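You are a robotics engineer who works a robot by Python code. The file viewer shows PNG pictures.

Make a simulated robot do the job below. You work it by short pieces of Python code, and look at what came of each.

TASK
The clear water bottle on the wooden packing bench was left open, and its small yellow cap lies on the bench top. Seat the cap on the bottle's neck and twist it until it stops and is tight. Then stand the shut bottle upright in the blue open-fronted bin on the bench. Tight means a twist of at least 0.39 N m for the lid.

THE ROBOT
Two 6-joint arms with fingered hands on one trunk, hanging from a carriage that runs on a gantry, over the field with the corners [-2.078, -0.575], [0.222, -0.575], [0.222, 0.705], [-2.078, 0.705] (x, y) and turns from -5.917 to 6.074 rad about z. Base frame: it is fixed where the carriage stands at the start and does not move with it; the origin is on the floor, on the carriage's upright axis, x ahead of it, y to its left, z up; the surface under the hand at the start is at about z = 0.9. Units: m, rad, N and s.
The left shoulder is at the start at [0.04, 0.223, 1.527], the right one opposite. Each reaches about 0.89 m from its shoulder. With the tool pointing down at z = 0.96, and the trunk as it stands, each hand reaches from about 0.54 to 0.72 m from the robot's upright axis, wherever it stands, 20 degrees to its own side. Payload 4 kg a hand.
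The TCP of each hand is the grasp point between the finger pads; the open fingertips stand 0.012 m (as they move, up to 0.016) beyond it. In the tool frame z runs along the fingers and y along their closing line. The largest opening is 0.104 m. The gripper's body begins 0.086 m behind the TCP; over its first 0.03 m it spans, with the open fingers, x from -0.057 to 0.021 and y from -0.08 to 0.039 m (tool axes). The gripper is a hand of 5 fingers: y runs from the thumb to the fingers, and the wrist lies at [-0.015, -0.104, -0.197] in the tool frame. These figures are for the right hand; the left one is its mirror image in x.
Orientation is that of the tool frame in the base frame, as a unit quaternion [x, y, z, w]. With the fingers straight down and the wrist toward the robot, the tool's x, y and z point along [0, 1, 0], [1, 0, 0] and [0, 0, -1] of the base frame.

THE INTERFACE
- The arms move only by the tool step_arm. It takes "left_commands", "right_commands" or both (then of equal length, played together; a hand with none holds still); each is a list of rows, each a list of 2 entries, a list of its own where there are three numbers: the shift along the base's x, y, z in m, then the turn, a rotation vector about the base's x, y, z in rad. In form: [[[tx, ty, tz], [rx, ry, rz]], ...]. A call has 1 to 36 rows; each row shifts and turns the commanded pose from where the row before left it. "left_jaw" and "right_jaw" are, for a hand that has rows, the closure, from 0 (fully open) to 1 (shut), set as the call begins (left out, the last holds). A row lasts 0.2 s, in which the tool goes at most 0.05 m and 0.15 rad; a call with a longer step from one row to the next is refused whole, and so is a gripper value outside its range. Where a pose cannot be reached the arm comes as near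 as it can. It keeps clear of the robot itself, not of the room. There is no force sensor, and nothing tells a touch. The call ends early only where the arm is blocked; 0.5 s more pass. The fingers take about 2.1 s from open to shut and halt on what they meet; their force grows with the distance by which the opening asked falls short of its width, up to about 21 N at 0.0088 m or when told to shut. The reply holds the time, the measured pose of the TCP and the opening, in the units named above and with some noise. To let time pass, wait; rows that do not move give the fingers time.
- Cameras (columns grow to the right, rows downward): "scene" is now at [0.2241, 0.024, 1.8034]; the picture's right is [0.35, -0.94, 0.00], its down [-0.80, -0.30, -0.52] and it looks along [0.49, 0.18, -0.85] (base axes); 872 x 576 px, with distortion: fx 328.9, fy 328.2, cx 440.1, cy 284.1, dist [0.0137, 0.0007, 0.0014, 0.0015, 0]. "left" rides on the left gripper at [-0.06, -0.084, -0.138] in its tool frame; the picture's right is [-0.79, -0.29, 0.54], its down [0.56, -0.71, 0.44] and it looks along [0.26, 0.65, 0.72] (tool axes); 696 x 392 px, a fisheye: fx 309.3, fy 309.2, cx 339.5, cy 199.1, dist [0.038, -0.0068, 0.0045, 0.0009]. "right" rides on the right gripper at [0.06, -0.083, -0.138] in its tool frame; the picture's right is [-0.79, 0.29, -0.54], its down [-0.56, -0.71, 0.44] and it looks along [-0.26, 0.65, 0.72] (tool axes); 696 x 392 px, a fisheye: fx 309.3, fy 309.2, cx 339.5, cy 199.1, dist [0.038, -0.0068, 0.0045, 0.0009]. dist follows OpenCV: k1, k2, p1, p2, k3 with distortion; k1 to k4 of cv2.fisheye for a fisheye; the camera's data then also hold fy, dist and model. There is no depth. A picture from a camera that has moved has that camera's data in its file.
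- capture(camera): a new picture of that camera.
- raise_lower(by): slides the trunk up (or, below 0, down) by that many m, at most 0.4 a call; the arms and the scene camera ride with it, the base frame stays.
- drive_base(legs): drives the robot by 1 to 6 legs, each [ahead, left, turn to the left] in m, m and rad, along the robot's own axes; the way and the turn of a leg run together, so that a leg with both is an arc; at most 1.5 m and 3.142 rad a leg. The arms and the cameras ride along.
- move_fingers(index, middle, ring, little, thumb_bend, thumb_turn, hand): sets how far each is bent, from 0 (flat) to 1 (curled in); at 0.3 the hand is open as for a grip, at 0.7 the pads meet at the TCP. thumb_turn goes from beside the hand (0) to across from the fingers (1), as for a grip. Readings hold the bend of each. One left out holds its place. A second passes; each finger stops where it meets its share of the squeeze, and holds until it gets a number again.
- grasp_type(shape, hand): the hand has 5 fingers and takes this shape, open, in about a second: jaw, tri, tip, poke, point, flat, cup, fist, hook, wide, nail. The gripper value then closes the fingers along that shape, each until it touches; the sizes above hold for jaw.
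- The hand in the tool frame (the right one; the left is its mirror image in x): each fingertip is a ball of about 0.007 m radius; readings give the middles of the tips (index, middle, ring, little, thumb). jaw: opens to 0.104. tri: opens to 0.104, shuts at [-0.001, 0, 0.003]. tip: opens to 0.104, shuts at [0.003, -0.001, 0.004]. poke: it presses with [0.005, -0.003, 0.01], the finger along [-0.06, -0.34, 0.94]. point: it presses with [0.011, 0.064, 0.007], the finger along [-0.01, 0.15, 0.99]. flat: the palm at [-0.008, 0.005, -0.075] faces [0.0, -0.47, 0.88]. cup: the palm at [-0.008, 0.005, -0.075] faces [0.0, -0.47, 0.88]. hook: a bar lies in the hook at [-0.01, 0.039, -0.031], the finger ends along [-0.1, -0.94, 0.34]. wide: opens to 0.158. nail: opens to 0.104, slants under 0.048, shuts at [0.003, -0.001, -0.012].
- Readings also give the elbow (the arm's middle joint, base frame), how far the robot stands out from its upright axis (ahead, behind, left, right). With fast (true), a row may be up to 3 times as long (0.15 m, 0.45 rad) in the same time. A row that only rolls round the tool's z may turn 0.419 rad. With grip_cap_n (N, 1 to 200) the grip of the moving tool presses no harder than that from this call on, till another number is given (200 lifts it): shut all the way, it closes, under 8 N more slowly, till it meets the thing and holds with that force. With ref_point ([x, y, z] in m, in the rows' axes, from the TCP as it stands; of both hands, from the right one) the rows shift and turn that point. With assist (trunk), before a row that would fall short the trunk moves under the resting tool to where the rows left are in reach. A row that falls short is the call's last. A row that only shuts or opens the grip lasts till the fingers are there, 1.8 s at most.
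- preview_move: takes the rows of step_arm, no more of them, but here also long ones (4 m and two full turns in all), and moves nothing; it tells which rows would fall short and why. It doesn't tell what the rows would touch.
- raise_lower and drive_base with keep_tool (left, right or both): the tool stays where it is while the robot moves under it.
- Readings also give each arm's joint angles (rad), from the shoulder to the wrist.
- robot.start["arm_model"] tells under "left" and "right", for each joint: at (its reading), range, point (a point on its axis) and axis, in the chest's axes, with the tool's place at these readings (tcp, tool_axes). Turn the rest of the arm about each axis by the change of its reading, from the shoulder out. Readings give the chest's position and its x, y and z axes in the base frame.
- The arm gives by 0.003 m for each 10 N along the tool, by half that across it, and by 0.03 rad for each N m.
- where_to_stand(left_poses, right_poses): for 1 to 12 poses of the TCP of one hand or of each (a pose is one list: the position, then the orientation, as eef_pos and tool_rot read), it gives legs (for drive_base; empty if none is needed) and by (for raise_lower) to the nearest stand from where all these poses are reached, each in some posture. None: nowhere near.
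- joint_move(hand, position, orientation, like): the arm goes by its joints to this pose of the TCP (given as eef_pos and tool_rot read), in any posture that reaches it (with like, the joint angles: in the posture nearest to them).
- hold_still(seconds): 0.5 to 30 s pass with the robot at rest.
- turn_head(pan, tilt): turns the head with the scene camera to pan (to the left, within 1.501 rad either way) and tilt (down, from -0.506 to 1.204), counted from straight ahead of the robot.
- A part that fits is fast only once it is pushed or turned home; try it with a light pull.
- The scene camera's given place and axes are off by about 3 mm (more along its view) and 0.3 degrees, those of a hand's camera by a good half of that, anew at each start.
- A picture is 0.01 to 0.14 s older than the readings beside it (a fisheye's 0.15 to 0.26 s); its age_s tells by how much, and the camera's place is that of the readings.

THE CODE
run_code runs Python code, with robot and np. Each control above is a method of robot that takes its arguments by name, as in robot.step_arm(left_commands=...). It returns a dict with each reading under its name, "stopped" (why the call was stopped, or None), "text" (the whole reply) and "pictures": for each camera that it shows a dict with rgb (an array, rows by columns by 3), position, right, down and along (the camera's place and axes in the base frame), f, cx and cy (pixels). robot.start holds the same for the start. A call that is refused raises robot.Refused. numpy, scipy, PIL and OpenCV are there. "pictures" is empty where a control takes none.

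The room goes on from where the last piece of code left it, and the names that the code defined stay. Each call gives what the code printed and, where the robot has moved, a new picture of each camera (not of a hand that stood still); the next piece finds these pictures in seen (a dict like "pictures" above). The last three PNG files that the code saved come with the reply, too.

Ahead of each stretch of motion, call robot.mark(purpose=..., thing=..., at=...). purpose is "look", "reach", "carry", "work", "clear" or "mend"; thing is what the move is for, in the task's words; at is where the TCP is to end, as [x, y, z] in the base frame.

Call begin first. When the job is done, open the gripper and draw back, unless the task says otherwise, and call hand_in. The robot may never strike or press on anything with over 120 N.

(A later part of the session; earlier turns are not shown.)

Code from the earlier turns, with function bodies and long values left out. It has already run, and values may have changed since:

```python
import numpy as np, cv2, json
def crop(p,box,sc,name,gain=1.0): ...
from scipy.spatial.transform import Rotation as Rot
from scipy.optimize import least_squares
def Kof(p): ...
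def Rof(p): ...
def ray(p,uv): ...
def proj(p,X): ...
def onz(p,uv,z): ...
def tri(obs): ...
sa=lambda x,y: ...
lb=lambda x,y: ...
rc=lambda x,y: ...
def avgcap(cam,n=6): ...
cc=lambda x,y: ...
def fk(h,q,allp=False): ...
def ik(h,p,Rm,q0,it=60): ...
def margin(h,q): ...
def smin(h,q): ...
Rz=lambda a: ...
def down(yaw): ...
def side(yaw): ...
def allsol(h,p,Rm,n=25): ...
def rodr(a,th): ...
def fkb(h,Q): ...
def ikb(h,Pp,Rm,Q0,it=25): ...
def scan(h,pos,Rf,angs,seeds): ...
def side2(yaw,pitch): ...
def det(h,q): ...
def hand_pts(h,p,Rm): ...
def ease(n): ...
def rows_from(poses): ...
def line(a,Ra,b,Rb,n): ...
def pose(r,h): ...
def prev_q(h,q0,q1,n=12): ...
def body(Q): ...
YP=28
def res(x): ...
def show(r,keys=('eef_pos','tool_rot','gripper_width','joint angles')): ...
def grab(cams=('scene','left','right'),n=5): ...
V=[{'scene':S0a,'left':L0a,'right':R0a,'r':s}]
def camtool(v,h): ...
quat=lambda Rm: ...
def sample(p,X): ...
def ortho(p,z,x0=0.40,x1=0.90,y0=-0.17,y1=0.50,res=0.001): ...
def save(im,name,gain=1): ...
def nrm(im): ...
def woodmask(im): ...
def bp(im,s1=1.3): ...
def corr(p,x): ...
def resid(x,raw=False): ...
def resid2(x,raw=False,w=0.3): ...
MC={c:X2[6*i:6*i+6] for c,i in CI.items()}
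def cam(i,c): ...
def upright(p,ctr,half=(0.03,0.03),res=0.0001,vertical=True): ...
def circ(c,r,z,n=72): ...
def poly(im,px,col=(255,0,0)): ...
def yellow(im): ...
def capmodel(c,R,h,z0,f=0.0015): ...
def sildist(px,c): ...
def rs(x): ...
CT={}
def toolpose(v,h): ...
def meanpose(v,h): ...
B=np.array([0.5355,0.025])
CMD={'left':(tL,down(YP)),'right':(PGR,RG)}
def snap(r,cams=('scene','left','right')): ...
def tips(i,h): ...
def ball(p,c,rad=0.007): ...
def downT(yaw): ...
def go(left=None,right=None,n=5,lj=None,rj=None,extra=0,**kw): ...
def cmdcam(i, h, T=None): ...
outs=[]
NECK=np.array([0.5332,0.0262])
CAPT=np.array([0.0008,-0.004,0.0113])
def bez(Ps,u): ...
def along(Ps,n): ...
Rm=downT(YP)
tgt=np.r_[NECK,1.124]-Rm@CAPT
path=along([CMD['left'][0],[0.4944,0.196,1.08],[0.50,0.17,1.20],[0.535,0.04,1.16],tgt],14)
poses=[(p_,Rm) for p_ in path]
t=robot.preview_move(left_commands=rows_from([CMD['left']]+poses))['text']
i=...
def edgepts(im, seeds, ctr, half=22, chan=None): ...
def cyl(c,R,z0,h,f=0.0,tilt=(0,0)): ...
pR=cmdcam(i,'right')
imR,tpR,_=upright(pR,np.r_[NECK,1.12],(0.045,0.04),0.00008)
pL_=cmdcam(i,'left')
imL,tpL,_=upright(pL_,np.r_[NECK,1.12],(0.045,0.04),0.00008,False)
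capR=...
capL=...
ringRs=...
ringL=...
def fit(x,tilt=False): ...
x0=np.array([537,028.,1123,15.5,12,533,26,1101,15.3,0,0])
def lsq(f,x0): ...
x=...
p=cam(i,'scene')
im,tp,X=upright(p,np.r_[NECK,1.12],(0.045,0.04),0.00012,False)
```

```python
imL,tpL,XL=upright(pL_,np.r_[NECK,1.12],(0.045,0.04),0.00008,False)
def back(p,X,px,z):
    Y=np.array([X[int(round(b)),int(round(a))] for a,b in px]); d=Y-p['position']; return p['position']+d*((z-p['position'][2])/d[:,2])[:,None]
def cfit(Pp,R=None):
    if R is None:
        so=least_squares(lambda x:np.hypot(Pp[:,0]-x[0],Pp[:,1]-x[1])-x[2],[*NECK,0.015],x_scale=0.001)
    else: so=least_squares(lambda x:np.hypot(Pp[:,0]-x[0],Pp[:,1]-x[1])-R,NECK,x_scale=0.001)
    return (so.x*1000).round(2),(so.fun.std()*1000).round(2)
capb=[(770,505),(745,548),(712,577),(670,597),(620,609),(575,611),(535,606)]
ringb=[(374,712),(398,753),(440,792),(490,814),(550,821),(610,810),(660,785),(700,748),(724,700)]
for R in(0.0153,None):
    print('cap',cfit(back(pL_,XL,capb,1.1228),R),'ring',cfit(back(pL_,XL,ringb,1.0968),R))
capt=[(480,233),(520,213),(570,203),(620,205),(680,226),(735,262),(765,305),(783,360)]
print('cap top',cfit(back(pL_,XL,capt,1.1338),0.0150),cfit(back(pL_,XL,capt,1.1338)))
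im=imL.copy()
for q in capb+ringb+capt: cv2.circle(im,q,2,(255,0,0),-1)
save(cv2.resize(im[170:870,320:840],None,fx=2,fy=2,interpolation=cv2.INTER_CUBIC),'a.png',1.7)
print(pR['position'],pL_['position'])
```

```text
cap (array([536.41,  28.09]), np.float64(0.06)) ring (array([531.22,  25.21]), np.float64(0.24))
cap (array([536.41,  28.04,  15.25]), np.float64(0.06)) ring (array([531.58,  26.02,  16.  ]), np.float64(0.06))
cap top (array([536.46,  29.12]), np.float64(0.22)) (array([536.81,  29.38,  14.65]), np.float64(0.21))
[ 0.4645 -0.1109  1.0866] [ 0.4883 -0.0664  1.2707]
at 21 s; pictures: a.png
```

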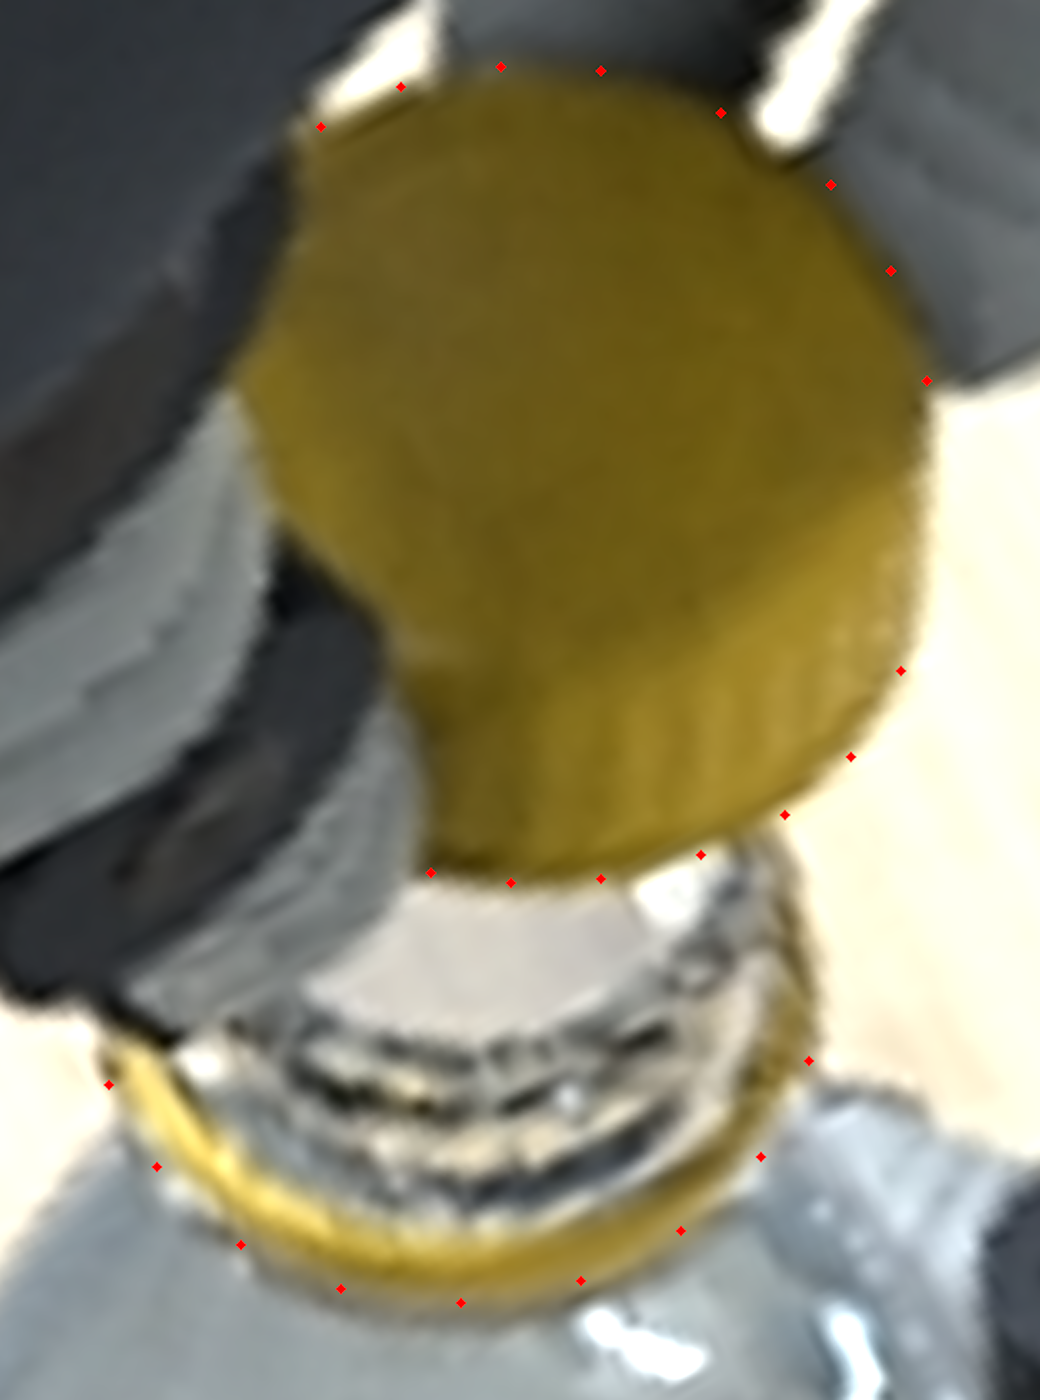

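```python
tgt=np.array([0.5321,0.0254,1.1268])
robot.mark(purpose='carry',thing='yellow cap',at=[0.5321,0.0254,1.118])
r=go(left=(tgt,downT(YP)),n=2); print(r['left_fingertips']); i=snap(r)
NECK=np.array([0.5325,0.0262])
def look(i,z=1.11,gl=1.4):
    p=cmdcam(i,'right'); im,tp,X=upright(p,np.r_[NECK,z],(0.035,0.03),0.00008)
    im=im*1.2
    for zz in np.arange(1.095,1.131,0.005):
        y=int(round(tp([np.r_[NECK,zz]])[0,1])); cv2.line(im,(0,y),(40,y),(255,0,0),1); cv2.putText(im,'%.3f'%zz,(45,y+5),0,0.5,(255,0,0),1)
    p2=cmdcam(i,'left'); im2,tp2,X2_=upright(p2,np.r_[NECK,z],(0.035,0.03),0.00008,False)
    save(np.concatenate([im,im2*gl],1),'a.png'); return p2,X2_
p2,XL=look(i)
p=cam(i,'scene'); im,tp,X=upright(p,np.r_[NECK,1.11],(0.045,0.04),0.00012,False); save(im,'b.png',1.3)
```

```text
t 21.6 stopped None chest [-0.1514, -0.1245, 1.3067] [-0.1526, -0.1246, -0.0]
  left [0.5326, 0.0246, 1.128] [0.516, 0.856, 0.013, 0.009] 0.0195 [0.953, -0.365, 0.0, 1.225, -0.639, -1.616, 0.508]
  right [0.5355, 0.0308, 1.0155] [0.494, 0.546, 0.452, -0.503] 0.0509 [0.822, -0.305, 0.0, 0.74, 1.255, -0.808, 0.035]
[[-0.007, 0.0161, 0.0046], [0.0099, 0.0143, 0.0039], [0.0267, -0.0052, -0.0652], [0.0429, -0.0068, -0.0703], [0.0003, -0.0233, 0.003]]
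  left by cam [0.5317 0.0247 1.1258] minus cmd (mm) [-0.4 -0.7 -1. ] rot-cmd (mrad) [-2.1 -0.8  0.2] | reading [ 0.5 -0.8  1.2] [-2.4  0.3 -2.9]
  right by cam [0.5344 0.0315 1.0156] minus cmd (mm) [-0.3 -0.4  0.2] rot-cmd (mrad) [ 2.1  1.9 -0.7] | reading [ 0.7 -1.1  0.1] [ 1.9  3.6 -1.7]
at 22 s; pictures: scene, left, a.png, b.png
```

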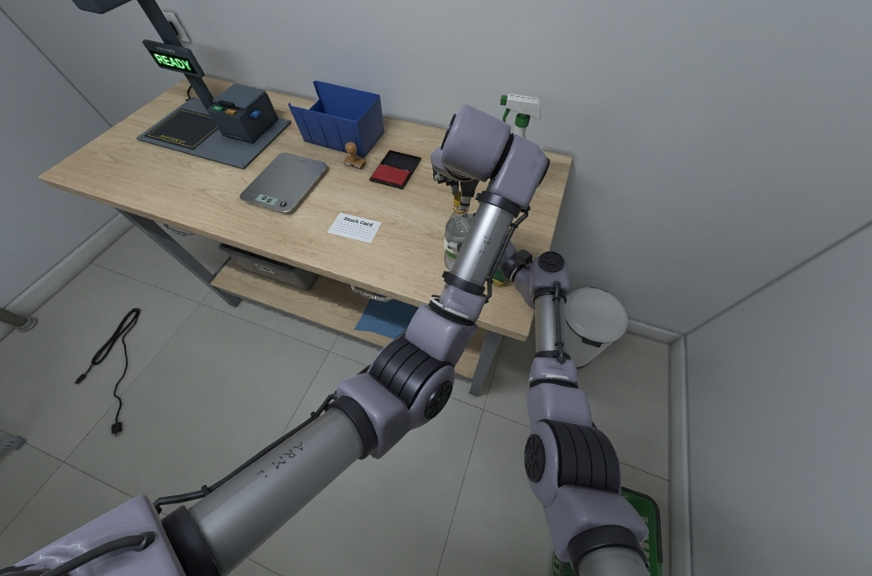

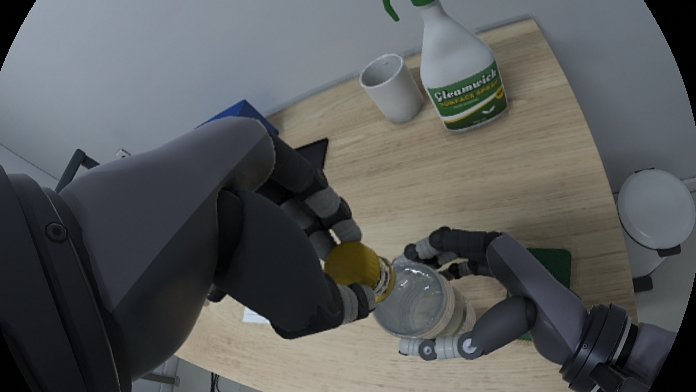

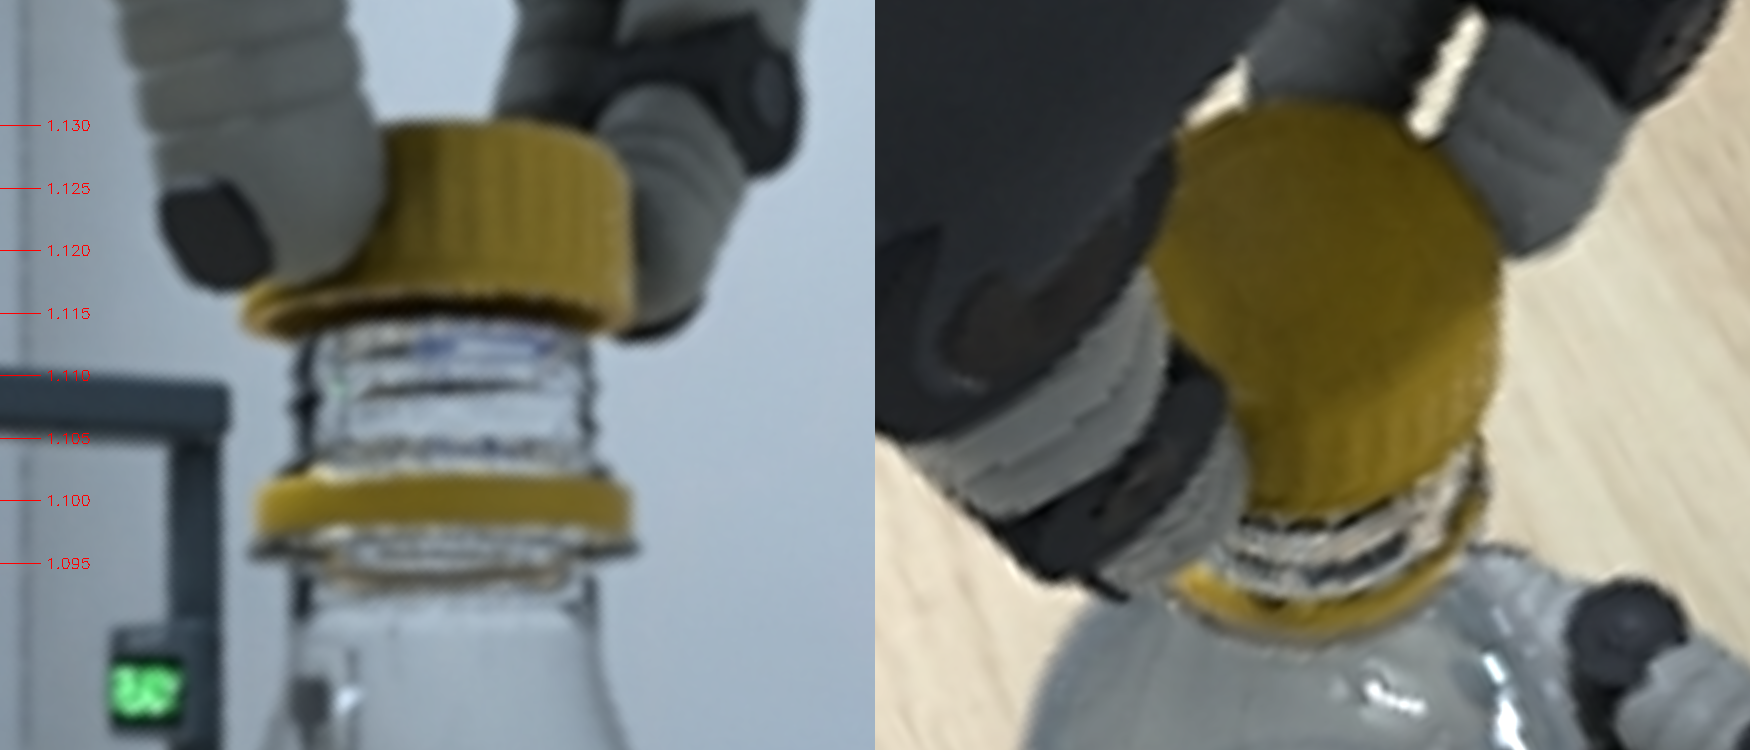

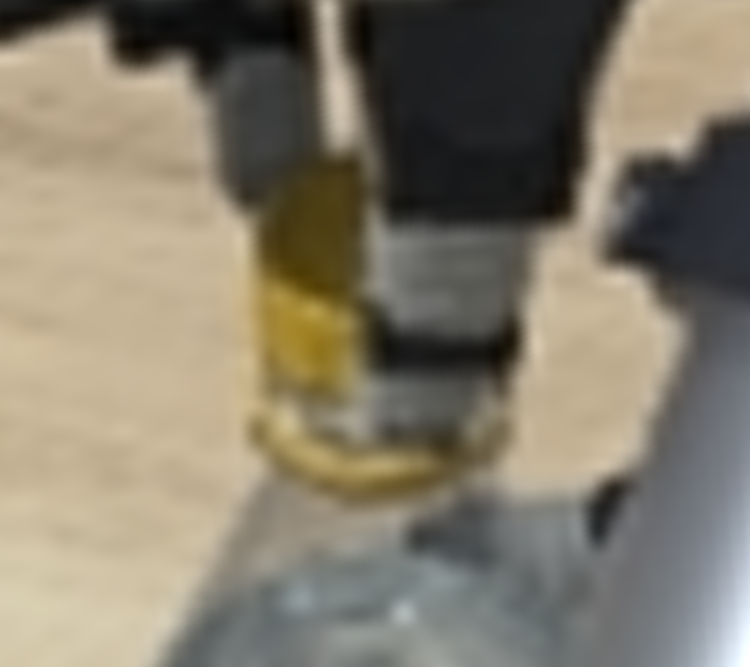

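```python
o=875
capb=[(1490-o,410),(1465-o,450),(1430-o,480),(1380-o,505),(1320-o,517),(1260-o,514)]
ringb=[(1170-o,582),(1210-o,614),(1260-o,633),(1310-o,638),(1370-o,628),(1420-o,601),(1460-o,562),(1480-o,520)]
for R1,R2 in((0.0155,0.0152),(None,None)):
    print('cap',cfit(back(p2,XL,capb,1.1136),R1),'ring',cfit(back(p2,XL,ringb,1.0969),R2))
AX=np.array([0.0012,0.0002,0.007])   # cap axis in the left tool frame
def twist(yaw0,yaw1,axis_xy,z0,z1,n):
    out=[]
    for u in ease(n)[1:]:
        Rm=downT(yaw0+(yaw1-yaw0)*u); off=Rm@AX
        out.append((np.r_[axis_xy-off[:2],z0+(z1-z0)*u],Rm))
    return out
AXIS=(CMD['left'][0]+CMD['left'][1]@AX)[:2]; print(AXIS)
ps=[(np.r_[CMD['left'][0][:2],1.117],downT(YP))]+twist(YP,-80,AXIS,1.117,1.116,16)
print(robot.preview_move(left_commands=rows_from([CMD['left']]+ps))['text'])
print(r.get("left joints allow a turn about the tool's z of"))
```

```text
cap (array([531.88,  26.46]), np.float64(0.02)) ring (array([531.34,  25.24]), np.float64(0.1))
cap (array([531.88,  26.59,  15.61]), np.float64(0.02)) ring (array([531.24,  24.83,  14.86]), np.float64(0.06))
[0.5319 0.0267]
every row is in reach
left fingertips at the last pose, as now bent (base frame): [[0.528, 0.01, 1.111], [0.544, 0.014, 1.111], [0.557, 0.038, 1.18], [0.572, 0.043, 1.185], [0.529, 0.049, 1.111]]
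[2.094, -1.047]
at 22 s; pictures: scene
```

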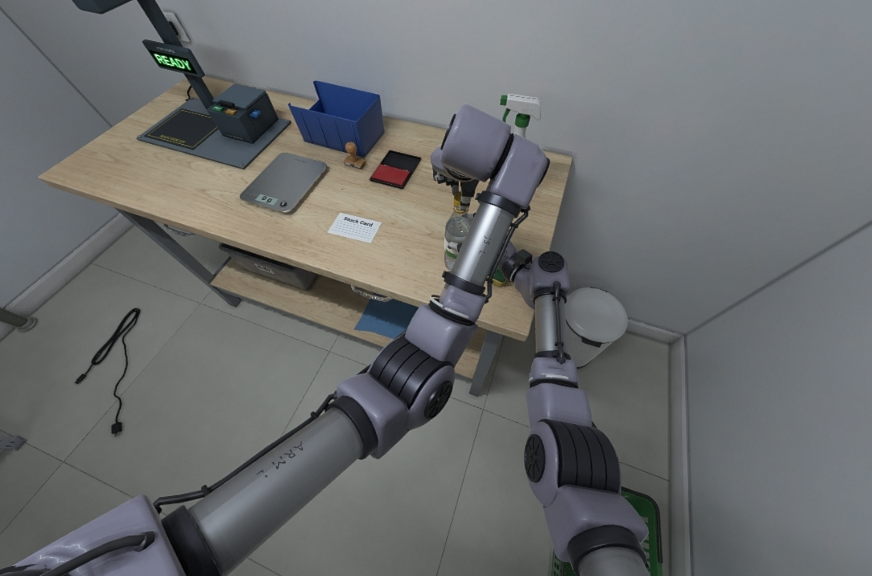

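```python
tgt=np.array([0.5321,0.0250,1.1168])
r=go(left=(tgt,downT(YP)),n=4); print(r['left_fingertips']); i=snap(r)
p2,XL=look(i)
```

```text
t 22.9 stopped None chest [-0.1512, -0.1244, 1.3068] [-0.1526, -0.1246, -0.0]
  left [0.5338, 0.0253, 1.117] [0.515, 0.857, 0.014, 0.009] 0.0195 [0.937, -0.367, 0.0, 1.223, -0.642, -1.599, 0.515]
  right [0.5358, 0.0307, 1.0155] [0.494, 0.546, 0.452, -0.503] 0.05 [0.82, -0.305, 0.0, 0.74, 1.255, -0.808, 0.035]
[[-0.007, 0.0161, 0.0046], [0.0099, 0.0143, 0.0039], [0.0267, -0.0052, -0.0652], [0.0429, -0.0068, -0.0703], [0.001, -0.0222, 0.0037]]
  left by cam [0.5322 0.0244 1.1183] minus cmd (mm) [ 0.1 -0.6  1.5] rot-cmd (mrad) [-0.6 -0.1  0.3] | reading [1.7 0.3 0.2] [-0.8 -0.7 -0.1]
  right by cam [0.5347 0.0315 1.0156] minus cmd (mm) [-0.1 -0.4  0.2] rot-cmd (mrad) [ 1.7  2.  -0.9] | reading [ 1.  -1.2  0.1] [ 1.9  3.6 -1.7]
at 23 s; pictures: scene, left, a.png
```

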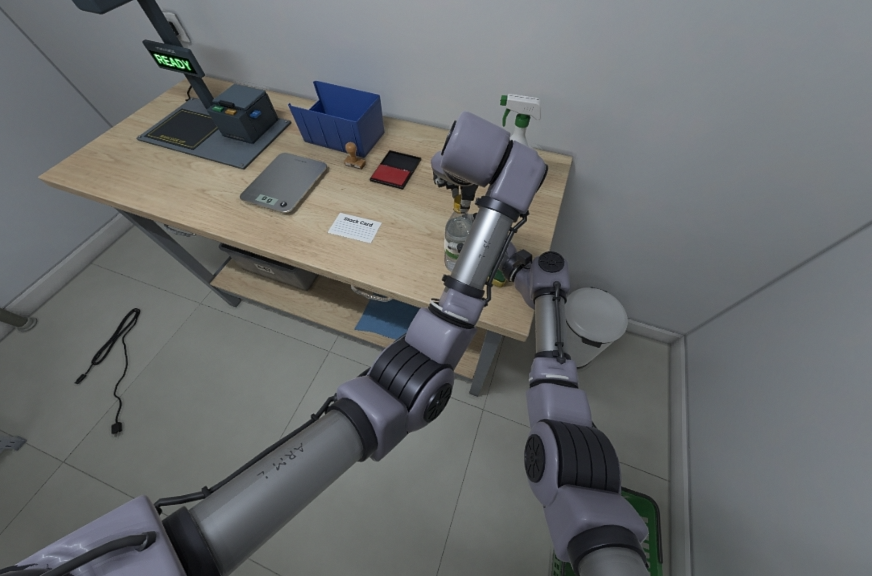

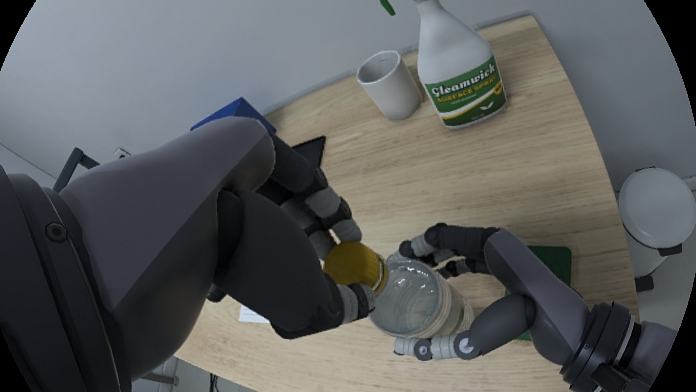

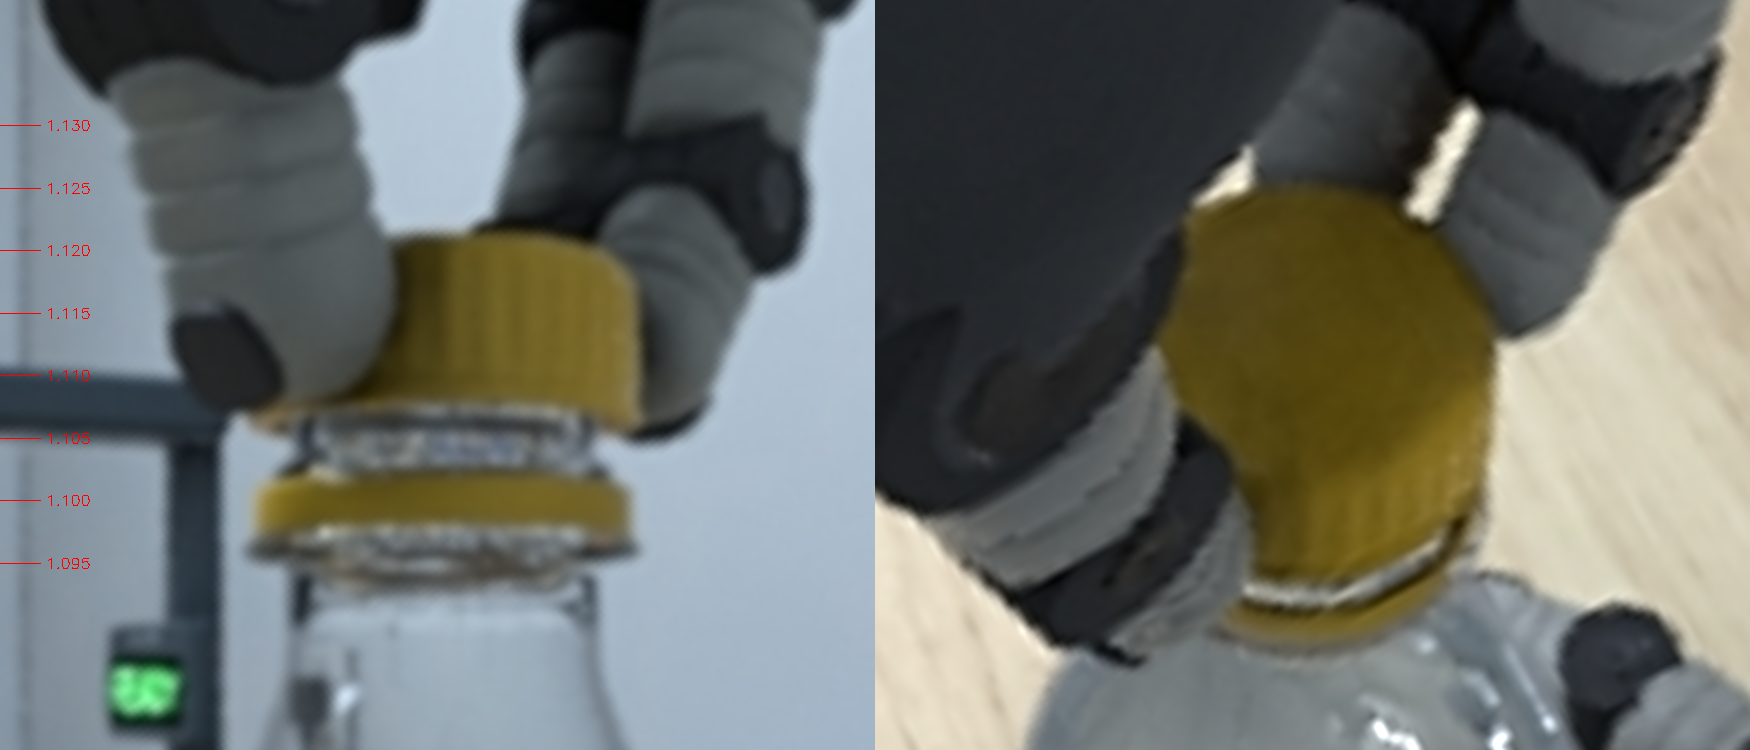

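```python
AXIS=(CMD['left'][0]+CMD['left'][1]@AX)[:2]; print(AXIS)
HIST={}
def keep(i): HIST[i]={h:(CMD[h][0].copy(),CMD[h][1].copy()) for h in CMD}
keep(i); iseat=i
robot.mark(purpose='work',thing='yellow cap: twist clockwise',at=[0.532,0.026,1.116])
ps=twist(YP,-80,AXIS,1.1168,1.1158,18)
r=go(left=ps); print(r['left_fingertips'],r['right_fingertips']); i=snap(r); keep(i)
p2,XL=look(i)
def label(js):
    outs=[]
    for j in js:
        p=cmdcam(j,'right',HIST[j]['right']); im,tp,X=upright(p,np.r_[NECK,1.02],(0.045,0.11),0.0002); outs.append(im*1.2)
    save(np.concatenate(outs,1),'b.png')
label([iseat,i])
```

```text
[0.5319 0.0263]
t 27.0 stopped None chest [-0.1511, -0.1245, 1.3067] [-0.1526, -0.1246, -0.0]
  left [0.53, 0.0259, 1.1164] [0.996, 0.086, 0.004, 0.017] 0.0195 [1.22, -0.016, 0.0, 0.874, 0.695, -1.859, -1.098]
  right [0.5352, 0.0327, 1.0142] [0.495, 0.547, 0.452, -0.502] 0.0487 [0.822, -0.307, 0.0, 0.738, 1.253, -0.805, 0.035]
[[-0.007, 0.0161, 0.0046], [0.0099, 0.0143, 0.0039], [0.0275, -0.0041, -0.0659], [0.0429, -0.0068, -0.0703], [0.001, -0.0222, 0.0037]] [[0.0078, 0.0292, 0.0039], [-0.0103, 0.0289, 0.004], [-0.0283, 0.0301, 0.0004], [-0.0487, 0.0278, -0.0132], [0.0004, -0.0395, 0.0032]]
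  left by cam [0.5309 0.025  1.1162] minus cmd (mm) [ 0.2 -1.5  0.4] rot-cmd (mrad) [-1.7 -6.3 -0.9] | reading [-0.7 -0.6  0.6] [-0.7 -5.2 -2.2]
  right by cam [0.5344 0.0322 1.0163] minus cmd (mm) [-0.4  0.3  0.9] rot-cmd (mrad) [ 0.8  2.1 -2.7] | reading [ 0.4  0.8 -1.2] [-1.   2.4 -2.7]
at 27 s; pictures: scene, left, a.png, b.png
```

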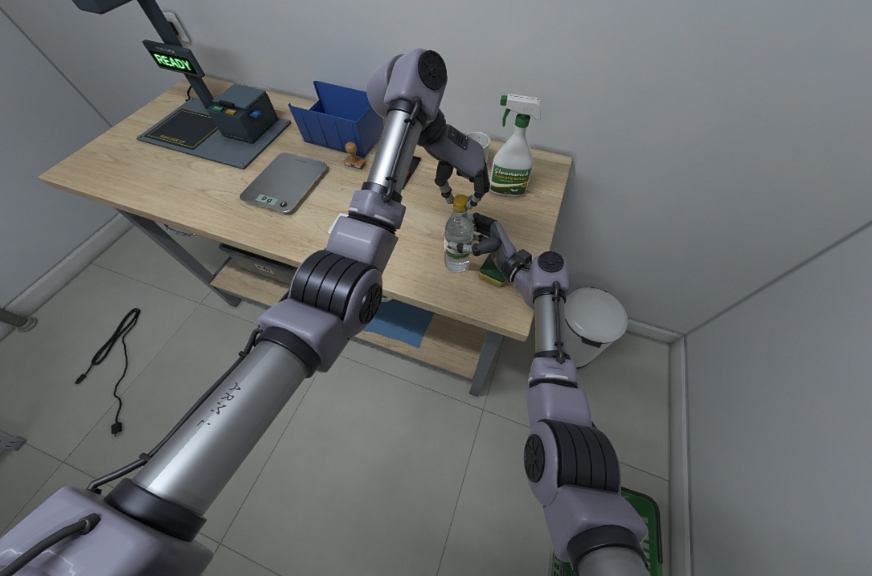

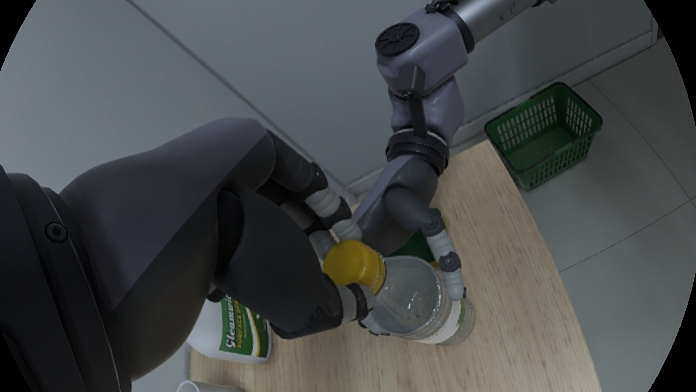

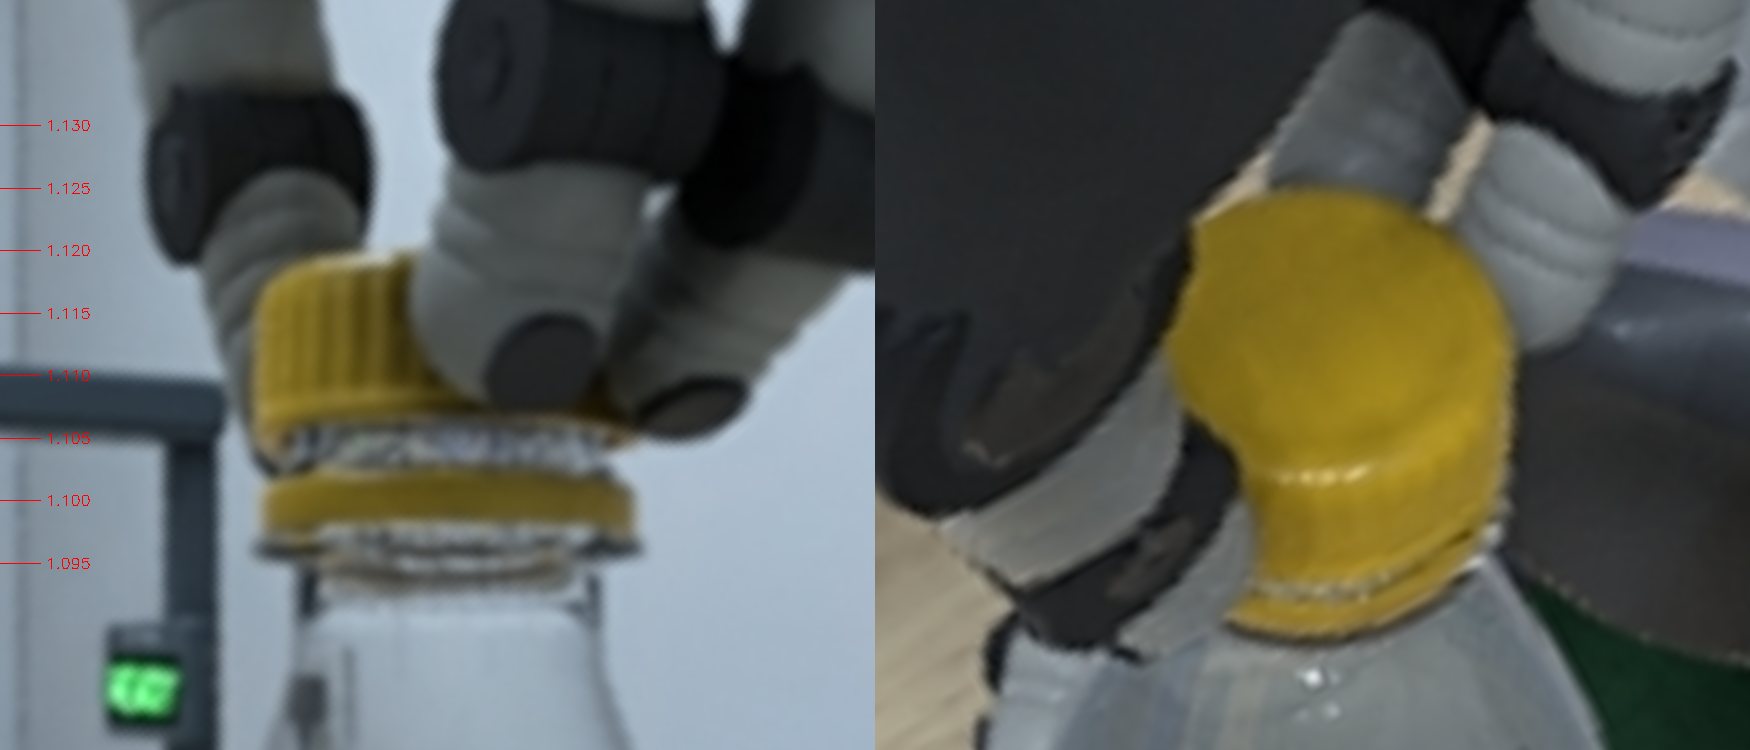

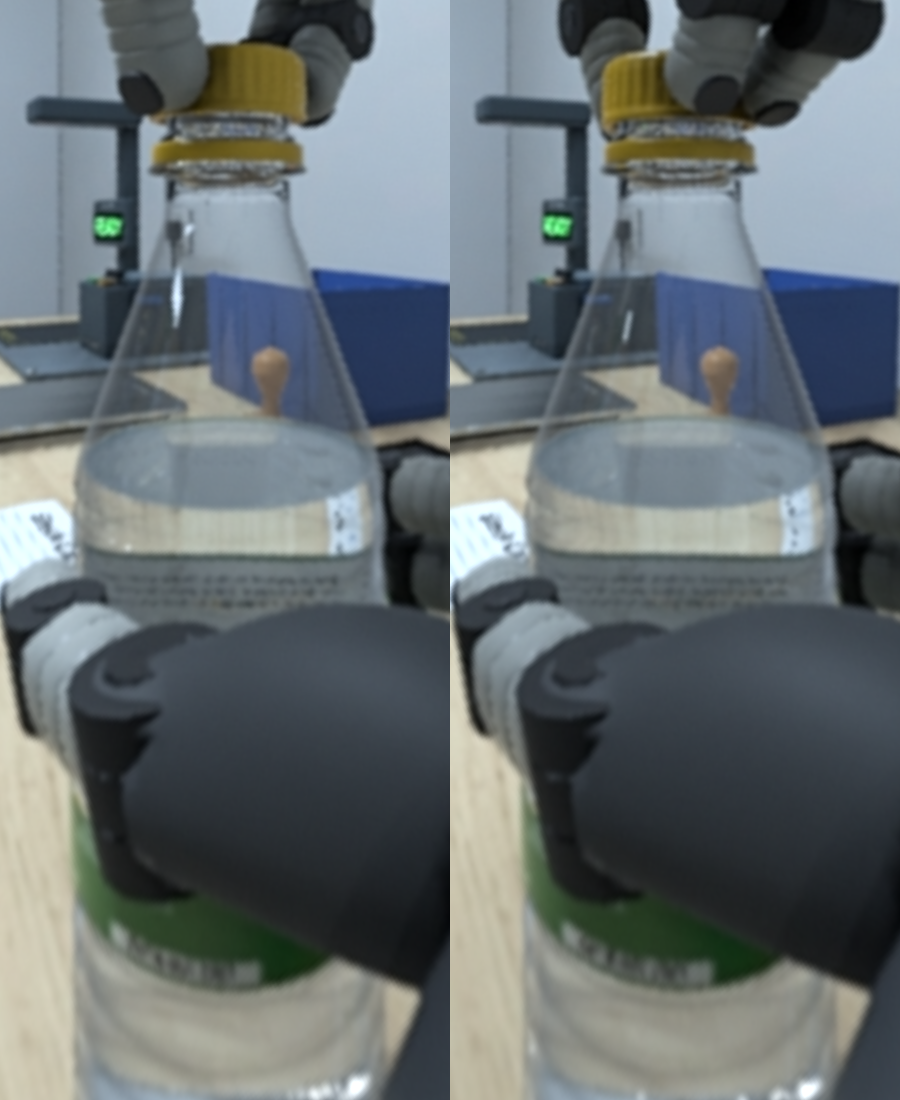

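```python
def back_stroke(yaw0,yaw1,z,n=14):
    ps=[(CMD['left'][0]+[0,0,0.0004],CMD['left'][1]),(CMD['left'][0]+[0,0,0.0006],CMD['left'][1])]
    u=np.arange(1,n+1)/n; w=0.8*u+0.2*(0.5-0.5*np.cos(np.pi*u)); z0=ps[-1][0][2]
    for x in w:
        Rm=downT(yaw0+(yaw1-yaw0)*x); ps.append((np.r_[AXIS-(Rm@AX)[:2],z0+(z-z0)*x],Rm))
    return ps
robot.mark(purpose='work',thing='yellow cap: regrip for the next stroke',at=[0.532,0.025,1.1156])
ps=back_stroke(-80,YP,1.1156,15)
print(max(np.linalg.norm(x[1]) for x in rows_from([CMD['left']]+ps)))
r=go(left=ps,lj=0.56); print(r['left_fingertips']); i=snap(r); keep(i)
p2,XL=look(i)
```

```text
0.1399372671899962
t 31.9 stopped None chest [-0.1514, -0.1244, 1.3067] [-0.1526, -0.1246, -0.0]
  left [0.534, 0.0245, 1.114] [0.515, 0.857, 0.013, 0.009] 0.0458 [0.932, -0.365, 0.0, 1.22, -0.641, -1.592, 0.517]
  right [0.5347, 0.0322, 1.0143] [0.495, 0.547, 0.452, -0.502] 0.0495 [0.82, -0.305, 0.0, 0.74, 1.253, -0.808, 0.037]
[[-0.0076, 0.0301, 0.0044], [0.0093, 0.0301, 0.004], [0.0256, -0.0065, -0.0561], [0.042, -0.0101, -0.0621], [-0.0002, -0.0314, 0.0029]]
  left by cam [0.5334 0.0247 1.1143] minus cmd (mm) [ 1.3 -0.3 -1.3] rot-cmd (mrad) [-3.5 -0.6  0.9] | reading [ 1.9 -0.5 -1.6] [-2.5  0.3 -0.1]
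  right by cam [0.5359 0.0316 1.0156] minus cmd (mm) [ 1.1 -0.4  0.2] rot-cmd (mrad) [-0.9  2.5 -1.9] | reading [-0.1  0.3 -1.1] [-1.   2.4 -2.7]
at 32 s; pictures: scene, left, a.png
```

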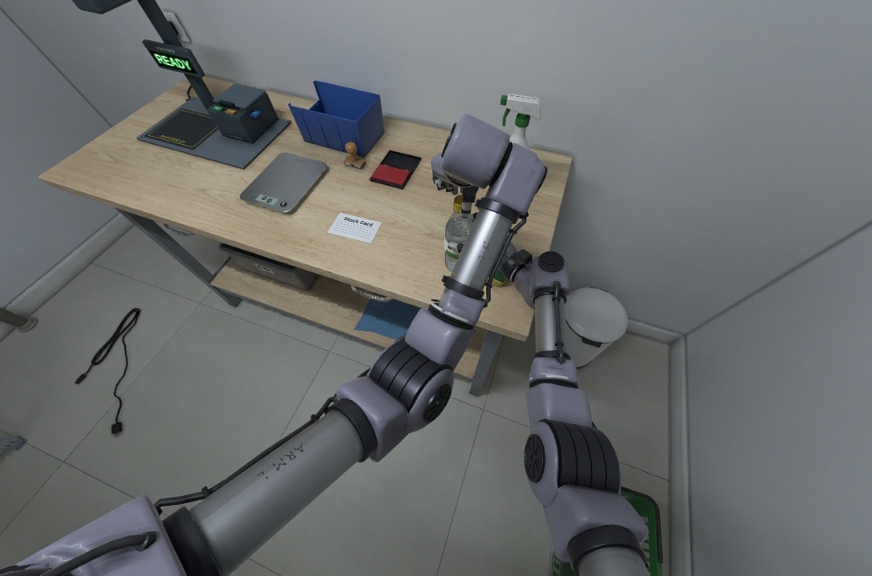

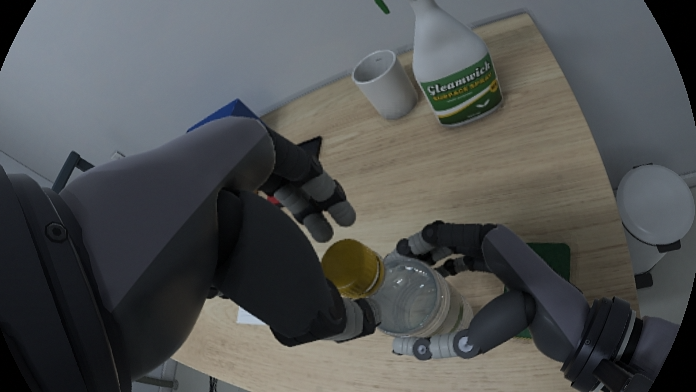

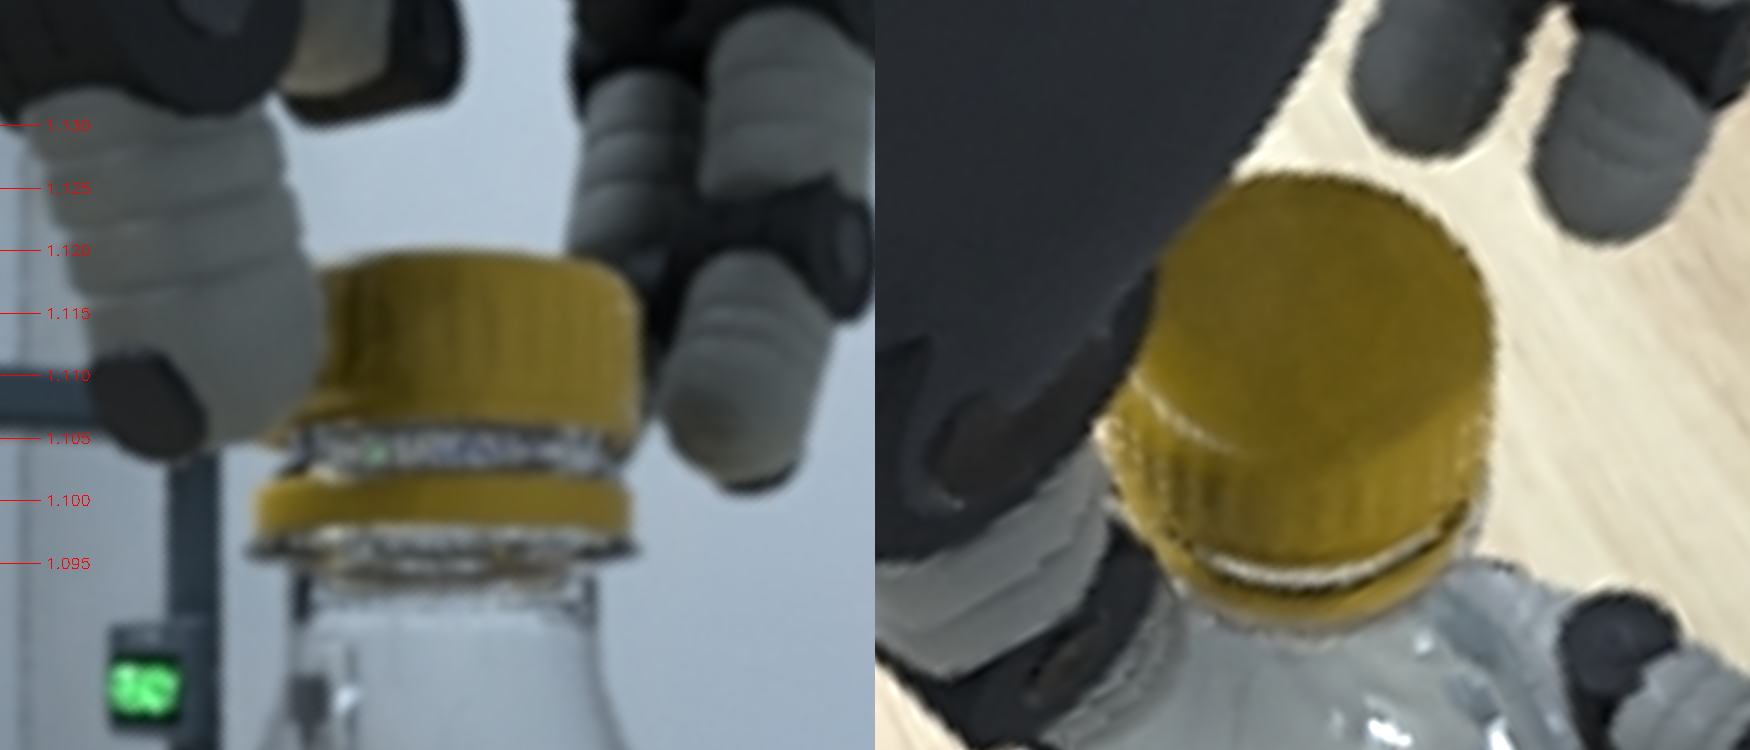

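```python
def stroke(yaw0,yaw1,z0,z1,n=16,wait=4):
    Rm=downT(yaw0); p0=(np.r_[AXIS-(Rm@AX)[:2],z0],Rm)
    return [p0]*wait+twist(yaw0,yaw1,AXIS,z0,z1,n)
robot.mark(purpose='work',thing='yellow cap: twist clockwise',at=[0.531,0.026,1.1146])
ps=stroke(YP,-80,1.1163,1.1143,17)
print(max(np.linalg.norm(x[1]) for x in rows_from([CMD['left']]+ps)))
iprev=i
r=go(left=ps,lj=1.0); print(r['left_fingertips'],r['right_fingertips']); i=snap(r); keep(i)
p2,XL=look(i); label([iprev,i])
```

```text
0.14240075043207442
t 37.4 stopped None chest [-0.1513, -0.1245, 1.3068] [-0.1526, -0.1246, -0.0]
  left [0.5308, 0.0258, 1.1144] [0.996, 0.085, 0.002, 0.017] 0.0203 [1.22, -0.014, 0.0, 0.867, 0.696, -1.857, -1.101]
  right [0.535, 0.0323, 1.0142] [0.495, 0.546, 0.452, -0.502] 0.0488 [0.82, -0.307, 0.0, 0.74, 1.251, -0.806, 0.038]
[[-0.0073, 0.0167, 0.004], [0.0103, 0.0163, 0.0041], [0.0267, -0.0036, -0.0663], [0.0434, -0.0074, -0.0706], [-0.0012, -0.0213, 0.0025]] [[0.0069, 0.0285, 0.0042], [-0.0103, 0.0289, 0.004], [-0.0284, 0.0293, -0.0004], [-0.0487, 0.0278, -0.0132], [0.0, -0.0403, 0.0038]]
  left by cam [0.5302 0.0252 1.1141] minus cmd (mm) [-0.5 -1.3 -0.2] rot-cmd (mrad) [-4.7 -0.5 -2.8] | reading [ 0.1 -0.7  0.1] [-1.  -1.3 -4.2]
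  right by cam [0.5361 0.0317 1.0156] minus cmd (mm) [ 1.4 -0.2  0.2] rot-cmd (mrad) [-1.2  3.  -3.3] | reading [ 0.2  0.4 -1.2] [-0.1  3.4 -3.7]
at 37 s; pictures: scene, left, a.png, b.png
```

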